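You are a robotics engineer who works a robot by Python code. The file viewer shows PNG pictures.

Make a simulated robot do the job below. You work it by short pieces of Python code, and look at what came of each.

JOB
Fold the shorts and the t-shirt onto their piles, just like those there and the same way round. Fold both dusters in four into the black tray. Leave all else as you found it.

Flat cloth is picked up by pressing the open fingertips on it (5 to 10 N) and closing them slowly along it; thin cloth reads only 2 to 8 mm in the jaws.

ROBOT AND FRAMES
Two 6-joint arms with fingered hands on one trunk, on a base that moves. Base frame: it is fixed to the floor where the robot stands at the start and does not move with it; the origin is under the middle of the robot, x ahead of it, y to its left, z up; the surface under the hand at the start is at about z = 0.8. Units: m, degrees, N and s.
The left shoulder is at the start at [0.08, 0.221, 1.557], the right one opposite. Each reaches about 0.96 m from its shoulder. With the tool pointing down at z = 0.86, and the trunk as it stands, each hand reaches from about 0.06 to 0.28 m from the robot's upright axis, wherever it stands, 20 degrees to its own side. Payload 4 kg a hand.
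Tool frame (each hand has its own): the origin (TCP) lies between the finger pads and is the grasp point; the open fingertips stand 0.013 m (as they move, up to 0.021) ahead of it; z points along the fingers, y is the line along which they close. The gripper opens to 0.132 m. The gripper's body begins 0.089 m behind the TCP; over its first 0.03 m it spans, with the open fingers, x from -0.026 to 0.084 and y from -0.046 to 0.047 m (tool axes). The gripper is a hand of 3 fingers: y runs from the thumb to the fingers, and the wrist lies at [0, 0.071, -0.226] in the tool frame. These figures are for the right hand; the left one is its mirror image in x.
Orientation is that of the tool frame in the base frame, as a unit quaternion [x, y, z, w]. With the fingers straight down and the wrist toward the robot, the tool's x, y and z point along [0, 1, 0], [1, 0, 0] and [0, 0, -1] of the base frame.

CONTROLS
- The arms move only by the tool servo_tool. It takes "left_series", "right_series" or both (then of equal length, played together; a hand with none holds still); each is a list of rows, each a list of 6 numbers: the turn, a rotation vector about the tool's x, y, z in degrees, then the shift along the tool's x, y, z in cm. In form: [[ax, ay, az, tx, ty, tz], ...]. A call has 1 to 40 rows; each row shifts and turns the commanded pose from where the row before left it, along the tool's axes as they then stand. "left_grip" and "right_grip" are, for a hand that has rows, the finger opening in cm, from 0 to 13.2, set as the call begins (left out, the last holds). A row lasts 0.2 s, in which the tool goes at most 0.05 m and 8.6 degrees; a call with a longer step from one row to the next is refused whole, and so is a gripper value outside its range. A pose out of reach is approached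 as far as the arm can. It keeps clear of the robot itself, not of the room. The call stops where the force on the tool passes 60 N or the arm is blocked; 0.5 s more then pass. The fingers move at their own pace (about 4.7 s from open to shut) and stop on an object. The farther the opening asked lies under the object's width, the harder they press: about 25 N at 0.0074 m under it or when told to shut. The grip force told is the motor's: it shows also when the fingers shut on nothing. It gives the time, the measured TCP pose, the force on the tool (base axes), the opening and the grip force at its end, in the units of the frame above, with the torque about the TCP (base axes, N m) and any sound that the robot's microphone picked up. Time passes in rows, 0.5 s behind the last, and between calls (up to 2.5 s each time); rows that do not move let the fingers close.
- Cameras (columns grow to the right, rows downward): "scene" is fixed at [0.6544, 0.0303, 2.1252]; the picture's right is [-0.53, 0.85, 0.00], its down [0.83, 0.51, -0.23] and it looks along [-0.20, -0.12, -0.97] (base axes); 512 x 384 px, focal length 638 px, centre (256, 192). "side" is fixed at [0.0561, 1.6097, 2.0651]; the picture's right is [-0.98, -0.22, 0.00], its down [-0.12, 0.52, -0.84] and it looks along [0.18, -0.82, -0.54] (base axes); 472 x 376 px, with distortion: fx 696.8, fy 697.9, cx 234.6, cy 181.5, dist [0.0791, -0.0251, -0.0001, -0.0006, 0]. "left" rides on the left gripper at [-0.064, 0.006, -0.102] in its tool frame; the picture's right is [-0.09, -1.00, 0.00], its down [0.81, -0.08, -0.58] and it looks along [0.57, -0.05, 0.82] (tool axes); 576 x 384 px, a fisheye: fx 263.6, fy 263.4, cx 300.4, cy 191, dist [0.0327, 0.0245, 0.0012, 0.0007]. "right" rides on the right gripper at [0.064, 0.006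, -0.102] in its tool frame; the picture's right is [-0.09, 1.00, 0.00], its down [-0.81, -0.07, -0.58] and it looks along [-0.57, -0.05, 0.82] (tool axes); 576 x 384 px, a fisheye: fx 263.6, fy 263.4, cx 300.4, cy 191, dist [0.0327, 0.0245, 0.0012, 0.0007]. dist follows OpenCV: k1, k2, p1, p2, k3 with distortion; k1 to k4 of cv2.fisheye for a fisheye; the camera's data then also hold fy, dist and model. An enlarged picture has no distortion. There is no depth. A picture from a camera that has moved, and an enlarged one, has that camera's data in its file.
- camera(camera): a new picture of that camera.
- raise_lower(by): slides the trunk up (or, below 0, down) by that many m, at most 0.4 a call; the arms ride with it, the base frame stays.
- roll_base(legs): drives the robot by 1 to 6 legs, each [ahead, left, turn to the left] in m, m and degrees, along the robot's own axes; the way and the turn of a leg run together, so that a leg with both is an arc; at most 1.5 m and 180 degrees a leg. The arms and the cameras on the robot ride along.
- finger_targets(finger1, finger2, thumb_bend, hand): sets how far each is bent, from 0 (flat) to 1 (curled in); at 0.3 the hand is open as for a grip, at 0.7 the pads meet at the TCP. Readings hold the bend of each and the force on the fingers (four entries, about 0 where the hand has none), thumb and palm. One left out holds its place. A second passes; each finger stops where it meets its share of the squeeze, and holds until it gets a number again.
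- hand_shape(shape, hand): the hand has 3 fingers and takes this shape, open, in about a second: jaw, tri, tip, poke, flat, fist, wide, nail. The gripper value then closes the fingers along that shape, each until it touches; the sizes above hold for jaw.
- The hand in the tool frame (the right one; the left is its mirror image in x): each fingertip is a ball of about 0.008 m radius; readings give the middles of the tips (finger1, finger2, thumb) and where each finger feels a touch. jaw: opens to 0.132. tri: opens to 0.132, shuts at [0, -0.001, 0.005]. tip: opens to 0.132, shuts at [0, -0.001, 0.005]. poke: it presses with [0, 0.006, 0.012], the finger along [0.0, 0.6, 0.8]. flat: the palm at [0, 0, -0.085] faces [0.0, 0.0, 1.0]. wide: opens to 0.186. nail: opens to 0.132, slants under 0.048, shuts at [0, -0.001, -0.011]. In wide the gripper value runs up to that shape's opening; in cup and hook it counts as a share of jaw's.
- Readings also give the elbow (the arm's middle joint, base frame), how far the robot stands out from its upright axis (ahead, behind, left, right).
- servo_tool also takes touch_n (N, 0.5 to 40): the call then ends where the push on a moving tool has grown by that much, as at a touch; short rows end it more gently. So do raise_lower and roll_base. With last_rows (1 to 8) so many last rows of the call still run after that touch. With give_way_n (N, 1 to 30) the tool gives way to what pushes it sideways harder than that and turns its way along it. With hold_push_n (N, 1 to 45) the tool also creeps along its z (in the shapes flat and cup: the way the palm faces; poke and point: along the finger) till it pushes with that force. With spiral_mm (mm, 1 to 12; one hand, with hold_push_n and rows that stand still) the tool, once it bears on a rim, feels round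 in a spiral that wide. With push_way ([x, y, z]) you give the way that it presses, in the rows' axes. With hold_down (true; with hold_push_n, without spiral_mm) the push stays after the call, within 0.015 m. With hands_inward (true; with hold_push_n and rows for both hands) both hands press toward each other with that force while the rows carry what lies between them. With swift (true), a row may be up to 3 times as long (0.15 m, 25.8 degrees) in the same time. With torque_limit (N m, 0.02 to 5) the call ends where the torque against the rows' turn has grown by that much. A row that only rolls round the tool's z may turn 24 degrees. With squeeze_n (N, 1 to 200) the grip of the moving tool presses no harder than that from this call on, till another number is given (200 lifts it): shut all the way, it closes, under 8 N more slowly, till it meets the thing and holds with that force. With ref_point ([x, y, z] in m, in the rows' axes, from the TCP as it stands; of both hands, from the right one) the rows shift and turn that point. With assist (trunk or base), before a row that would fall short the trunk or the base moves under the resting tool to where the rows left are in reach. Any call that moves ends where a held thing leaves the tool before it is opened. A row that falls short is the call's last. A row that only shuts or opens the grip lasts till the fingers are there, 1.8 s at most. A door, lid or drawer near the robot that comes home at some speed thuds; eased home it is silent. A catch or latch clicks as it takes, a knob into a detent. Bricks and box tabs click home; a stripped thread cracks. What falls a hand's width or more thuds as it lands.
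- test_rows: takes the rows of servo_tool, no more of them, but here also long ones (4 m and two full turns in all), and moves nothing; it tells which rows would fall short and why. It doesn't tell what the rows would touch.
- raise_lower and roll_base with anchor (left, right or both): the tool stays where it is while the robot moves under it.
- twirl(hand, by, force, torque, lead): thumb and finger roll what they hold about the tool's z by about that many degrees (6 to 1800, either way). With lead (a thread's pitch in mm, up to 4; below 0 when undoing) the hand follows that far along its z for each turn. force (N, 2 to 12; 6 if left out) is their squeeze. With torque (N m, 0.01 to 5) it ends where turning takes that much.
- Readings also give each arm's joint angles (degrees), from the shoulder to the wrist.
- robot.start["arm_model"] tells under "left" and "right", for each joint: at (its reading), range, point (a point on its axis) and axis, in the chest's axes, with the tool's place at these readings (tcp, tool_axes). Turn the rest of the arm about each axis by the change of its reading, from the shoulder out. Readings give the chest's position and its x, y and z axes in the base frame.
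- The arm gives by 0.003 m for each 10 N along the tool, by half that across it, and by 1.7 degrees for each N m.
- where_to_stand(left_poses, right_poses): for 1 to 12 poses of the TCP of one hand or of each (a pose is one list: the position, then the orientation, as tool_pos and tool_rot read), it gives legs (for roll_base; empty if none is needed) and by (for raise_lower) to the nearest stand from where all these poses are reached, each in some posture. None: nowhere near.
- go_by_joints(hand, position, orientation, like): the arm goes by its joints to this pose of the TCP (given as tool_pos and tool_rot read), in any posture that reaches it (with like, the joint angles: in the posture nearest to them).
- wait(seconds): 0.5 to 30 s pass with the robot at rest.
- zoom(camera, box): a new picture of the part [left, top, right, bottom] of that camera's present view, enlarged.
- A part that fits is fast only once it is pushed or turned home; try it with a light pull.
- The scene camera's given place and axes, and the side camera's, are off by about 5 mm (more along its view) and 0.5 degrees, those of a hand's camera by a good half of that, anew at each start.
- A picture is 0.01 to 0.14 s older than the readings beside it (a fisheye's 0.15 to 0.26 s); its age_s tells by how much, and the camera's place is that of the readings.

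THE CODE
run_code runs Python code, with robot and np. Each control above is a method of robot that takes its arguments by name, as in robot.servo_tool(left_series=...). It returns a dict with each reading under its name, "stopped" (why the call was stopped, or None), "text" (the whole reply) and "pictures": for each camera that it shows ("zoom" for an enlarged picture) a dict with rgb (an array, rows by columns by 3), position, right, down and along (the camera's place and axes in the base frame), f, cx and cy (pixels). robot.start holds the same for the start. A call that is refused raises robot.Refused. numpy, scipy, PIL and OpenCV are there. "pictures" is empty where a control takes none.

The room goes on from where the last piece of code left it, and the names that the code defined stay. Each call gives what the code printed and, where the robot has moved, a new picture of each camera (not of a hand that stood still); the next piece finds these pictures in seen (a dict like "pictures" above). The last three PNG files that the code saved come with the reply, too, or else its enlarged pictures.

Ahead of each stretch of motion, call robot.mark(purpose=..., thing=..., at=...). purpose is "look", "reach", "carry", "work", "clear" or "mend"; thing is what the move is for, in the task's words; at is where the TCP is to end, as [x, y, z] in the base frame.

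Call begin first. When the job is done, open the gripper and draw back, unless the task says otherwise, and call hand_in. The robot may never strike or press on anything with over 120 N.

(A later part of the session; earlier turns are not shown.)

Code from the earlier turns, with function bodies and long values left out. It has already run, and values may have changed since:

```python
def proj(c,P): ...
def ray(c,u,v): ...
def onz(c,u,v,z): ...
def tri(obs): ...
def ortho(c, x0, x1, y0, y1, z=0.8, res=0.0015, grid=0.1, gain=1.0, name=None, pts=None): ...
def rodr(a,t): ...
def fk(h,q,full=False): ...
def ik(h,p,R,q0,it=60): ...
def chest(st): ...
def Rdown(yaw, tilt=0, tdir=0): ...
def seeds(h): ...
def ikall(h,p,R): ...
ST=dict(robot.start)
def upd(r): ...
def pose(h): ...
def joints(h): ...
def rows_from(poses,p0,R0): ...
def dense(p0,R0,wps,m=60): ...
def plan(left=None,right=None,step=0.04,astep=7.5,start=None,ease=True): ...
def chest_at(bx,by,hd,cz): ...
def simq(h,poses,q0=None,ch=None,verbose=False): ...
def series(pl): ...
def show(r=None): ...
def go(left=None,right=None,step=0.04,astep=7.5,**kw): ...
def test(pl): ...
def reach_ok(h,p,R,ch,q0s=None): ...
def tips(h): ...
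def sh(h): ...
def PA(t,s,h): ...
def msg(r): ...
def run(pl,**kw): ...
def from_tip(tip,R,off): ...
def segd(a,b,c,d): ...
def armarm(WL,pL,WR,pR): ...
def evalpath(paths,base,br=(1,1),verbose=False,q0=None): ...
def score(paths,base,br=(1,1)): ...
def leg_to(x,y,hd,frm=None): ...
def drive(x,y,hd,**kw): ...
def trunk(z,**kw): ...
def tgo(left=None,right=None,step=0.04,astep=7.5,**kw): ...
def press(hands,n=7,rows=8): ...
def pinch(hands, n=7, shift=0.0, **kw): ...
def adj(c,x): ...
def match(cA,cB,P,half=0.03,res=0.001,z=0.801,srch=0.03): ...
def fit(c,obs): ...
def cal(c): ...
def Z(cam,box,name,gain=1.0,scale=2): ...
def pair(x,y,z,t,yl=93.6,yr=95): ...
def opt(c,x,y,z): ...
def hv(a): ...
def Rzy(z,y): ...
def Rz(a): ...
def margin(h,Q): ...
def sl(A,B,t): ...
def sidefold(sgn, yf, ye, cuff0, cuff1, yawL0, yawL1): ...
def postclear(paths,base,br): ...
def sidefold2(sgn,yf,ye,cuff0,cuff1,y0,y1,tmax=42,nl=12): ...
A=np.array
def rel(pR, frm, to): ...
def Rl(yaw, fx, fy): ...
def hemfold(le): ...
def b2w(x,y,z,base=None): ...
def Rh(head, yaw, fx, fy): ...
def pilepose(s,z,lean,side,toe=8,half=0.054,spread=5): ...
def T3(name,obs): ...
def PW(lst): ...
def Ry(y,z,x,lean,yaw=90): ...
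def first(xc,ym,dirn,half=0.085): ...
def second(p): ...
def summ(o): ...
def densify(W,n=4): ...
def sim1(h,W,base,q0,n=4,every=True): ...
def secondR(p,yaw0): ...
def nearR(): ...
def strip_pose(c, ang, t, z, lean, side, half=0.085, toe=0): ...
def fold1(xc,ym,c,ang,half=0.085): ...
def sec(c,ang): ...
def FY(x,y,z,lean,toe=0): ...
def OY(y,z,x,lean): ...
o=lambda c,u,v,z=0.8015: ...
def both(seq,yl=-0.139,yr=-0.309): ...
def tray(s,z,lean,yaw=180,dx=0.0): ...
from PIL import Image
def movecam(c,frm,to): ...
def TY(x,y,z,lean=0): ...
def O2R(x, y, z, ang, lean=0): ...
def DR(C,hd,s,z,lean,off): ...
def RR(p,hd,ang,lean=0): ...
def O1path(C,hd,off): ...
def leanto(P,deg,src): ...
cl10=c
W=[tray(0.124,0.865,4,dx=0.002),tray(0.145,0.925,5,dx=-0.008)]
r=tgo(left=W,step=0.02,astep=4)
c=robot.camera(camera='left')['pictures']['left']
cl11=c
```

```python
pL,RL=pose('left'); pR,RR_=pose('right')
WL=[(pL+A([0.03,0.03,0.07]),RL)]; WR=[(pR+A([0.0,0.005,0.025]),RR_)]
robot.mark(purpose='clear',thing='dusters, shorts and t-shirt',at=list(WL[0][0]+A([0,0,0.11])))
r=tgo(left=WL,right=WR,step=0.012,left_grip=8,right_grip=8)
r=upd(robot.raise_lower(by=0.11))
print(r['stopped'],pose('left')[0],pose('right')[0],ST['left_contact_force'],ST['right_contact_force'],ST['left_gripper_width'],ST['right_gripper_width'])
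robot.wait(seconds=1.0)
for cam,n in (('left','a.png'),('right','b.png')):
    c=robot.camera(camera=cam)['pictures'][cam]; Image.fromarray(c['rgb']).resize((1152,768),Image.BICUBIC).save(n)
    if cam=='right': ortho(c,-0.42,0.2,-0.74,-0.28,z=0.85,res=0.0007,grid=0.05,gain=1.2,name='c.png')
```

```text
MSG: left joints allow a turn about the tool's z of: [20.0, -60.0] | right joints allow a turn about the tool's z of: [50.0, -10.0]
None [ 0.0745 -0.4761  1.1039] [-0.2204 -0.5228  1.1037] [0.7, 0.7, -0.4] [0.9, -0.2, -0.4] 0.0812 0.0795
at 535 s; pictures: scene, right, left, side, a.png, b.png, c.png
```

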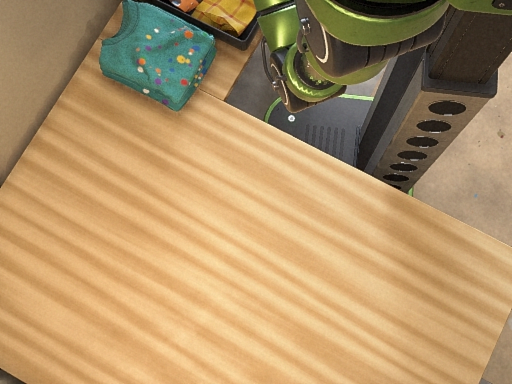

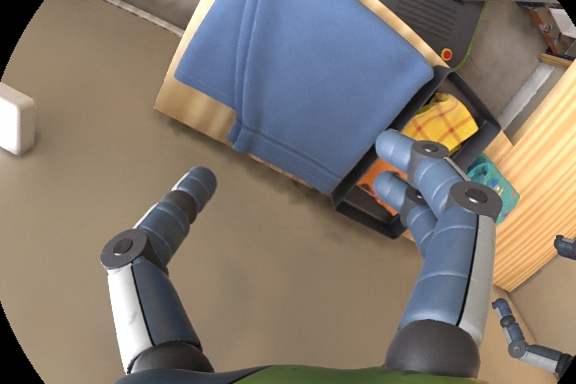

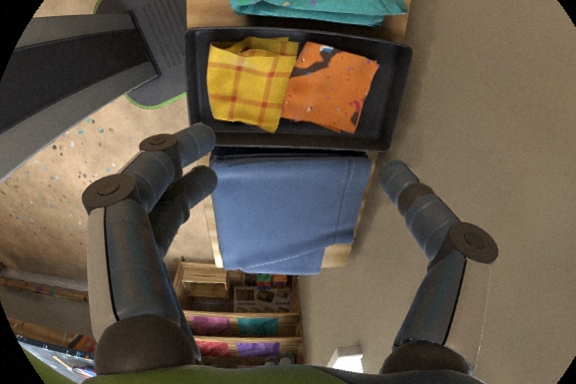

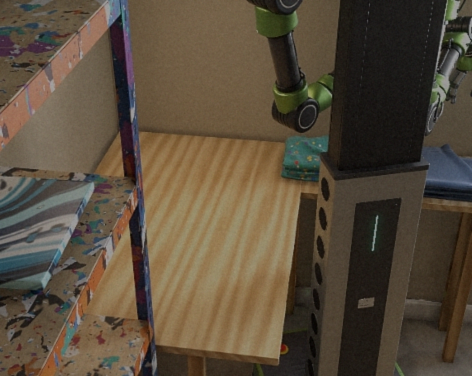

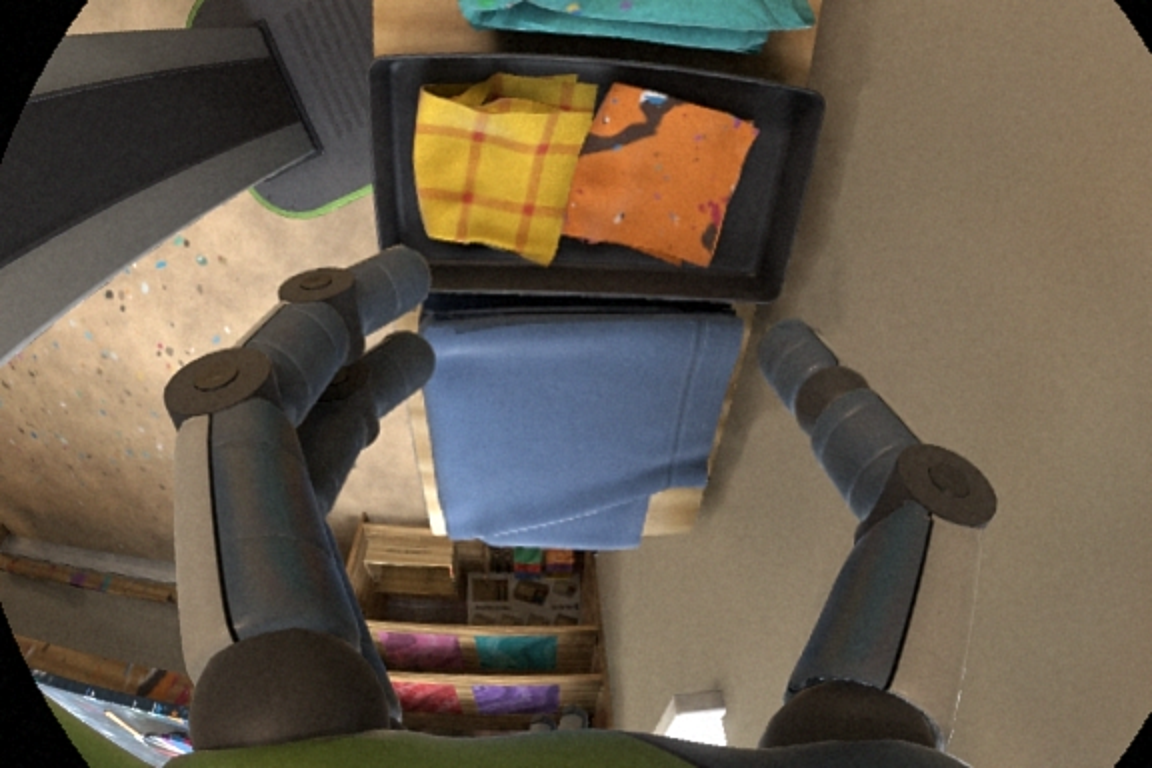

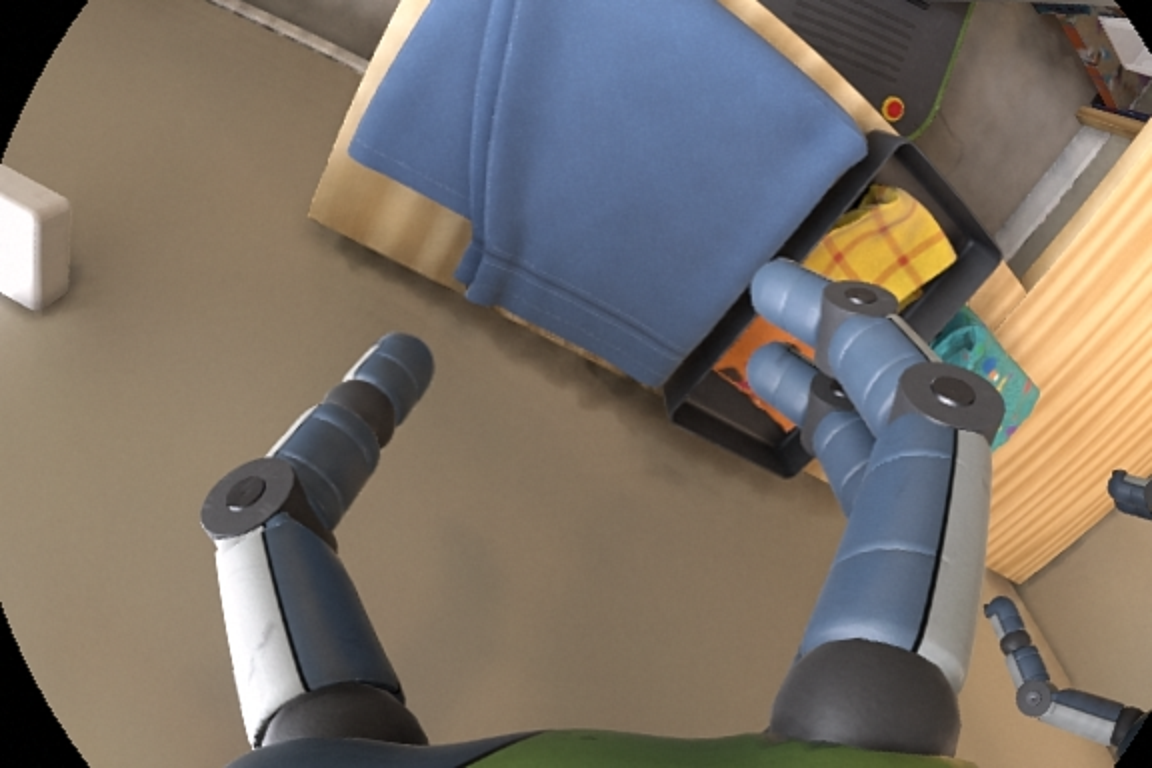

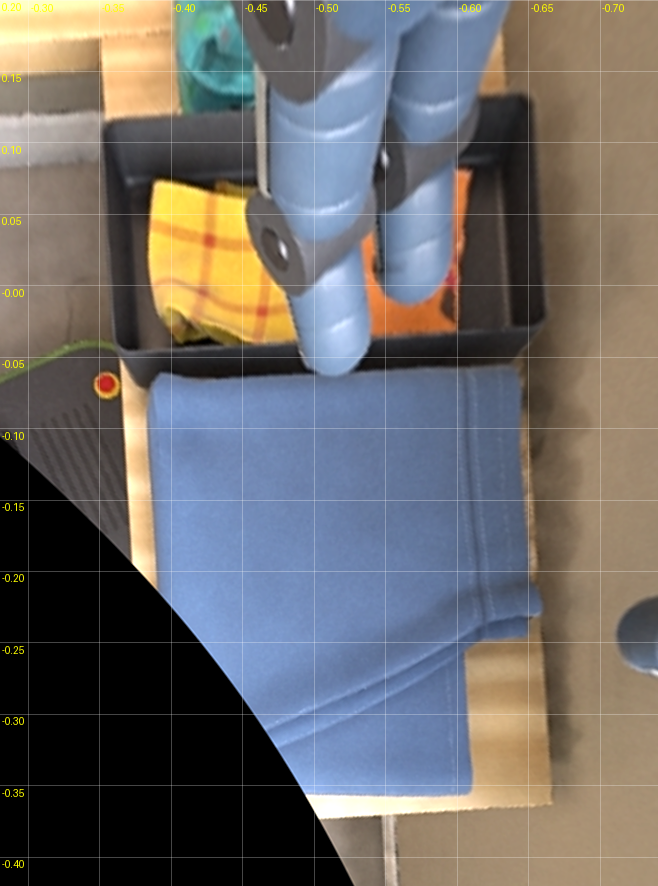

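Request:
hand_in()

```text
Handed in.
```

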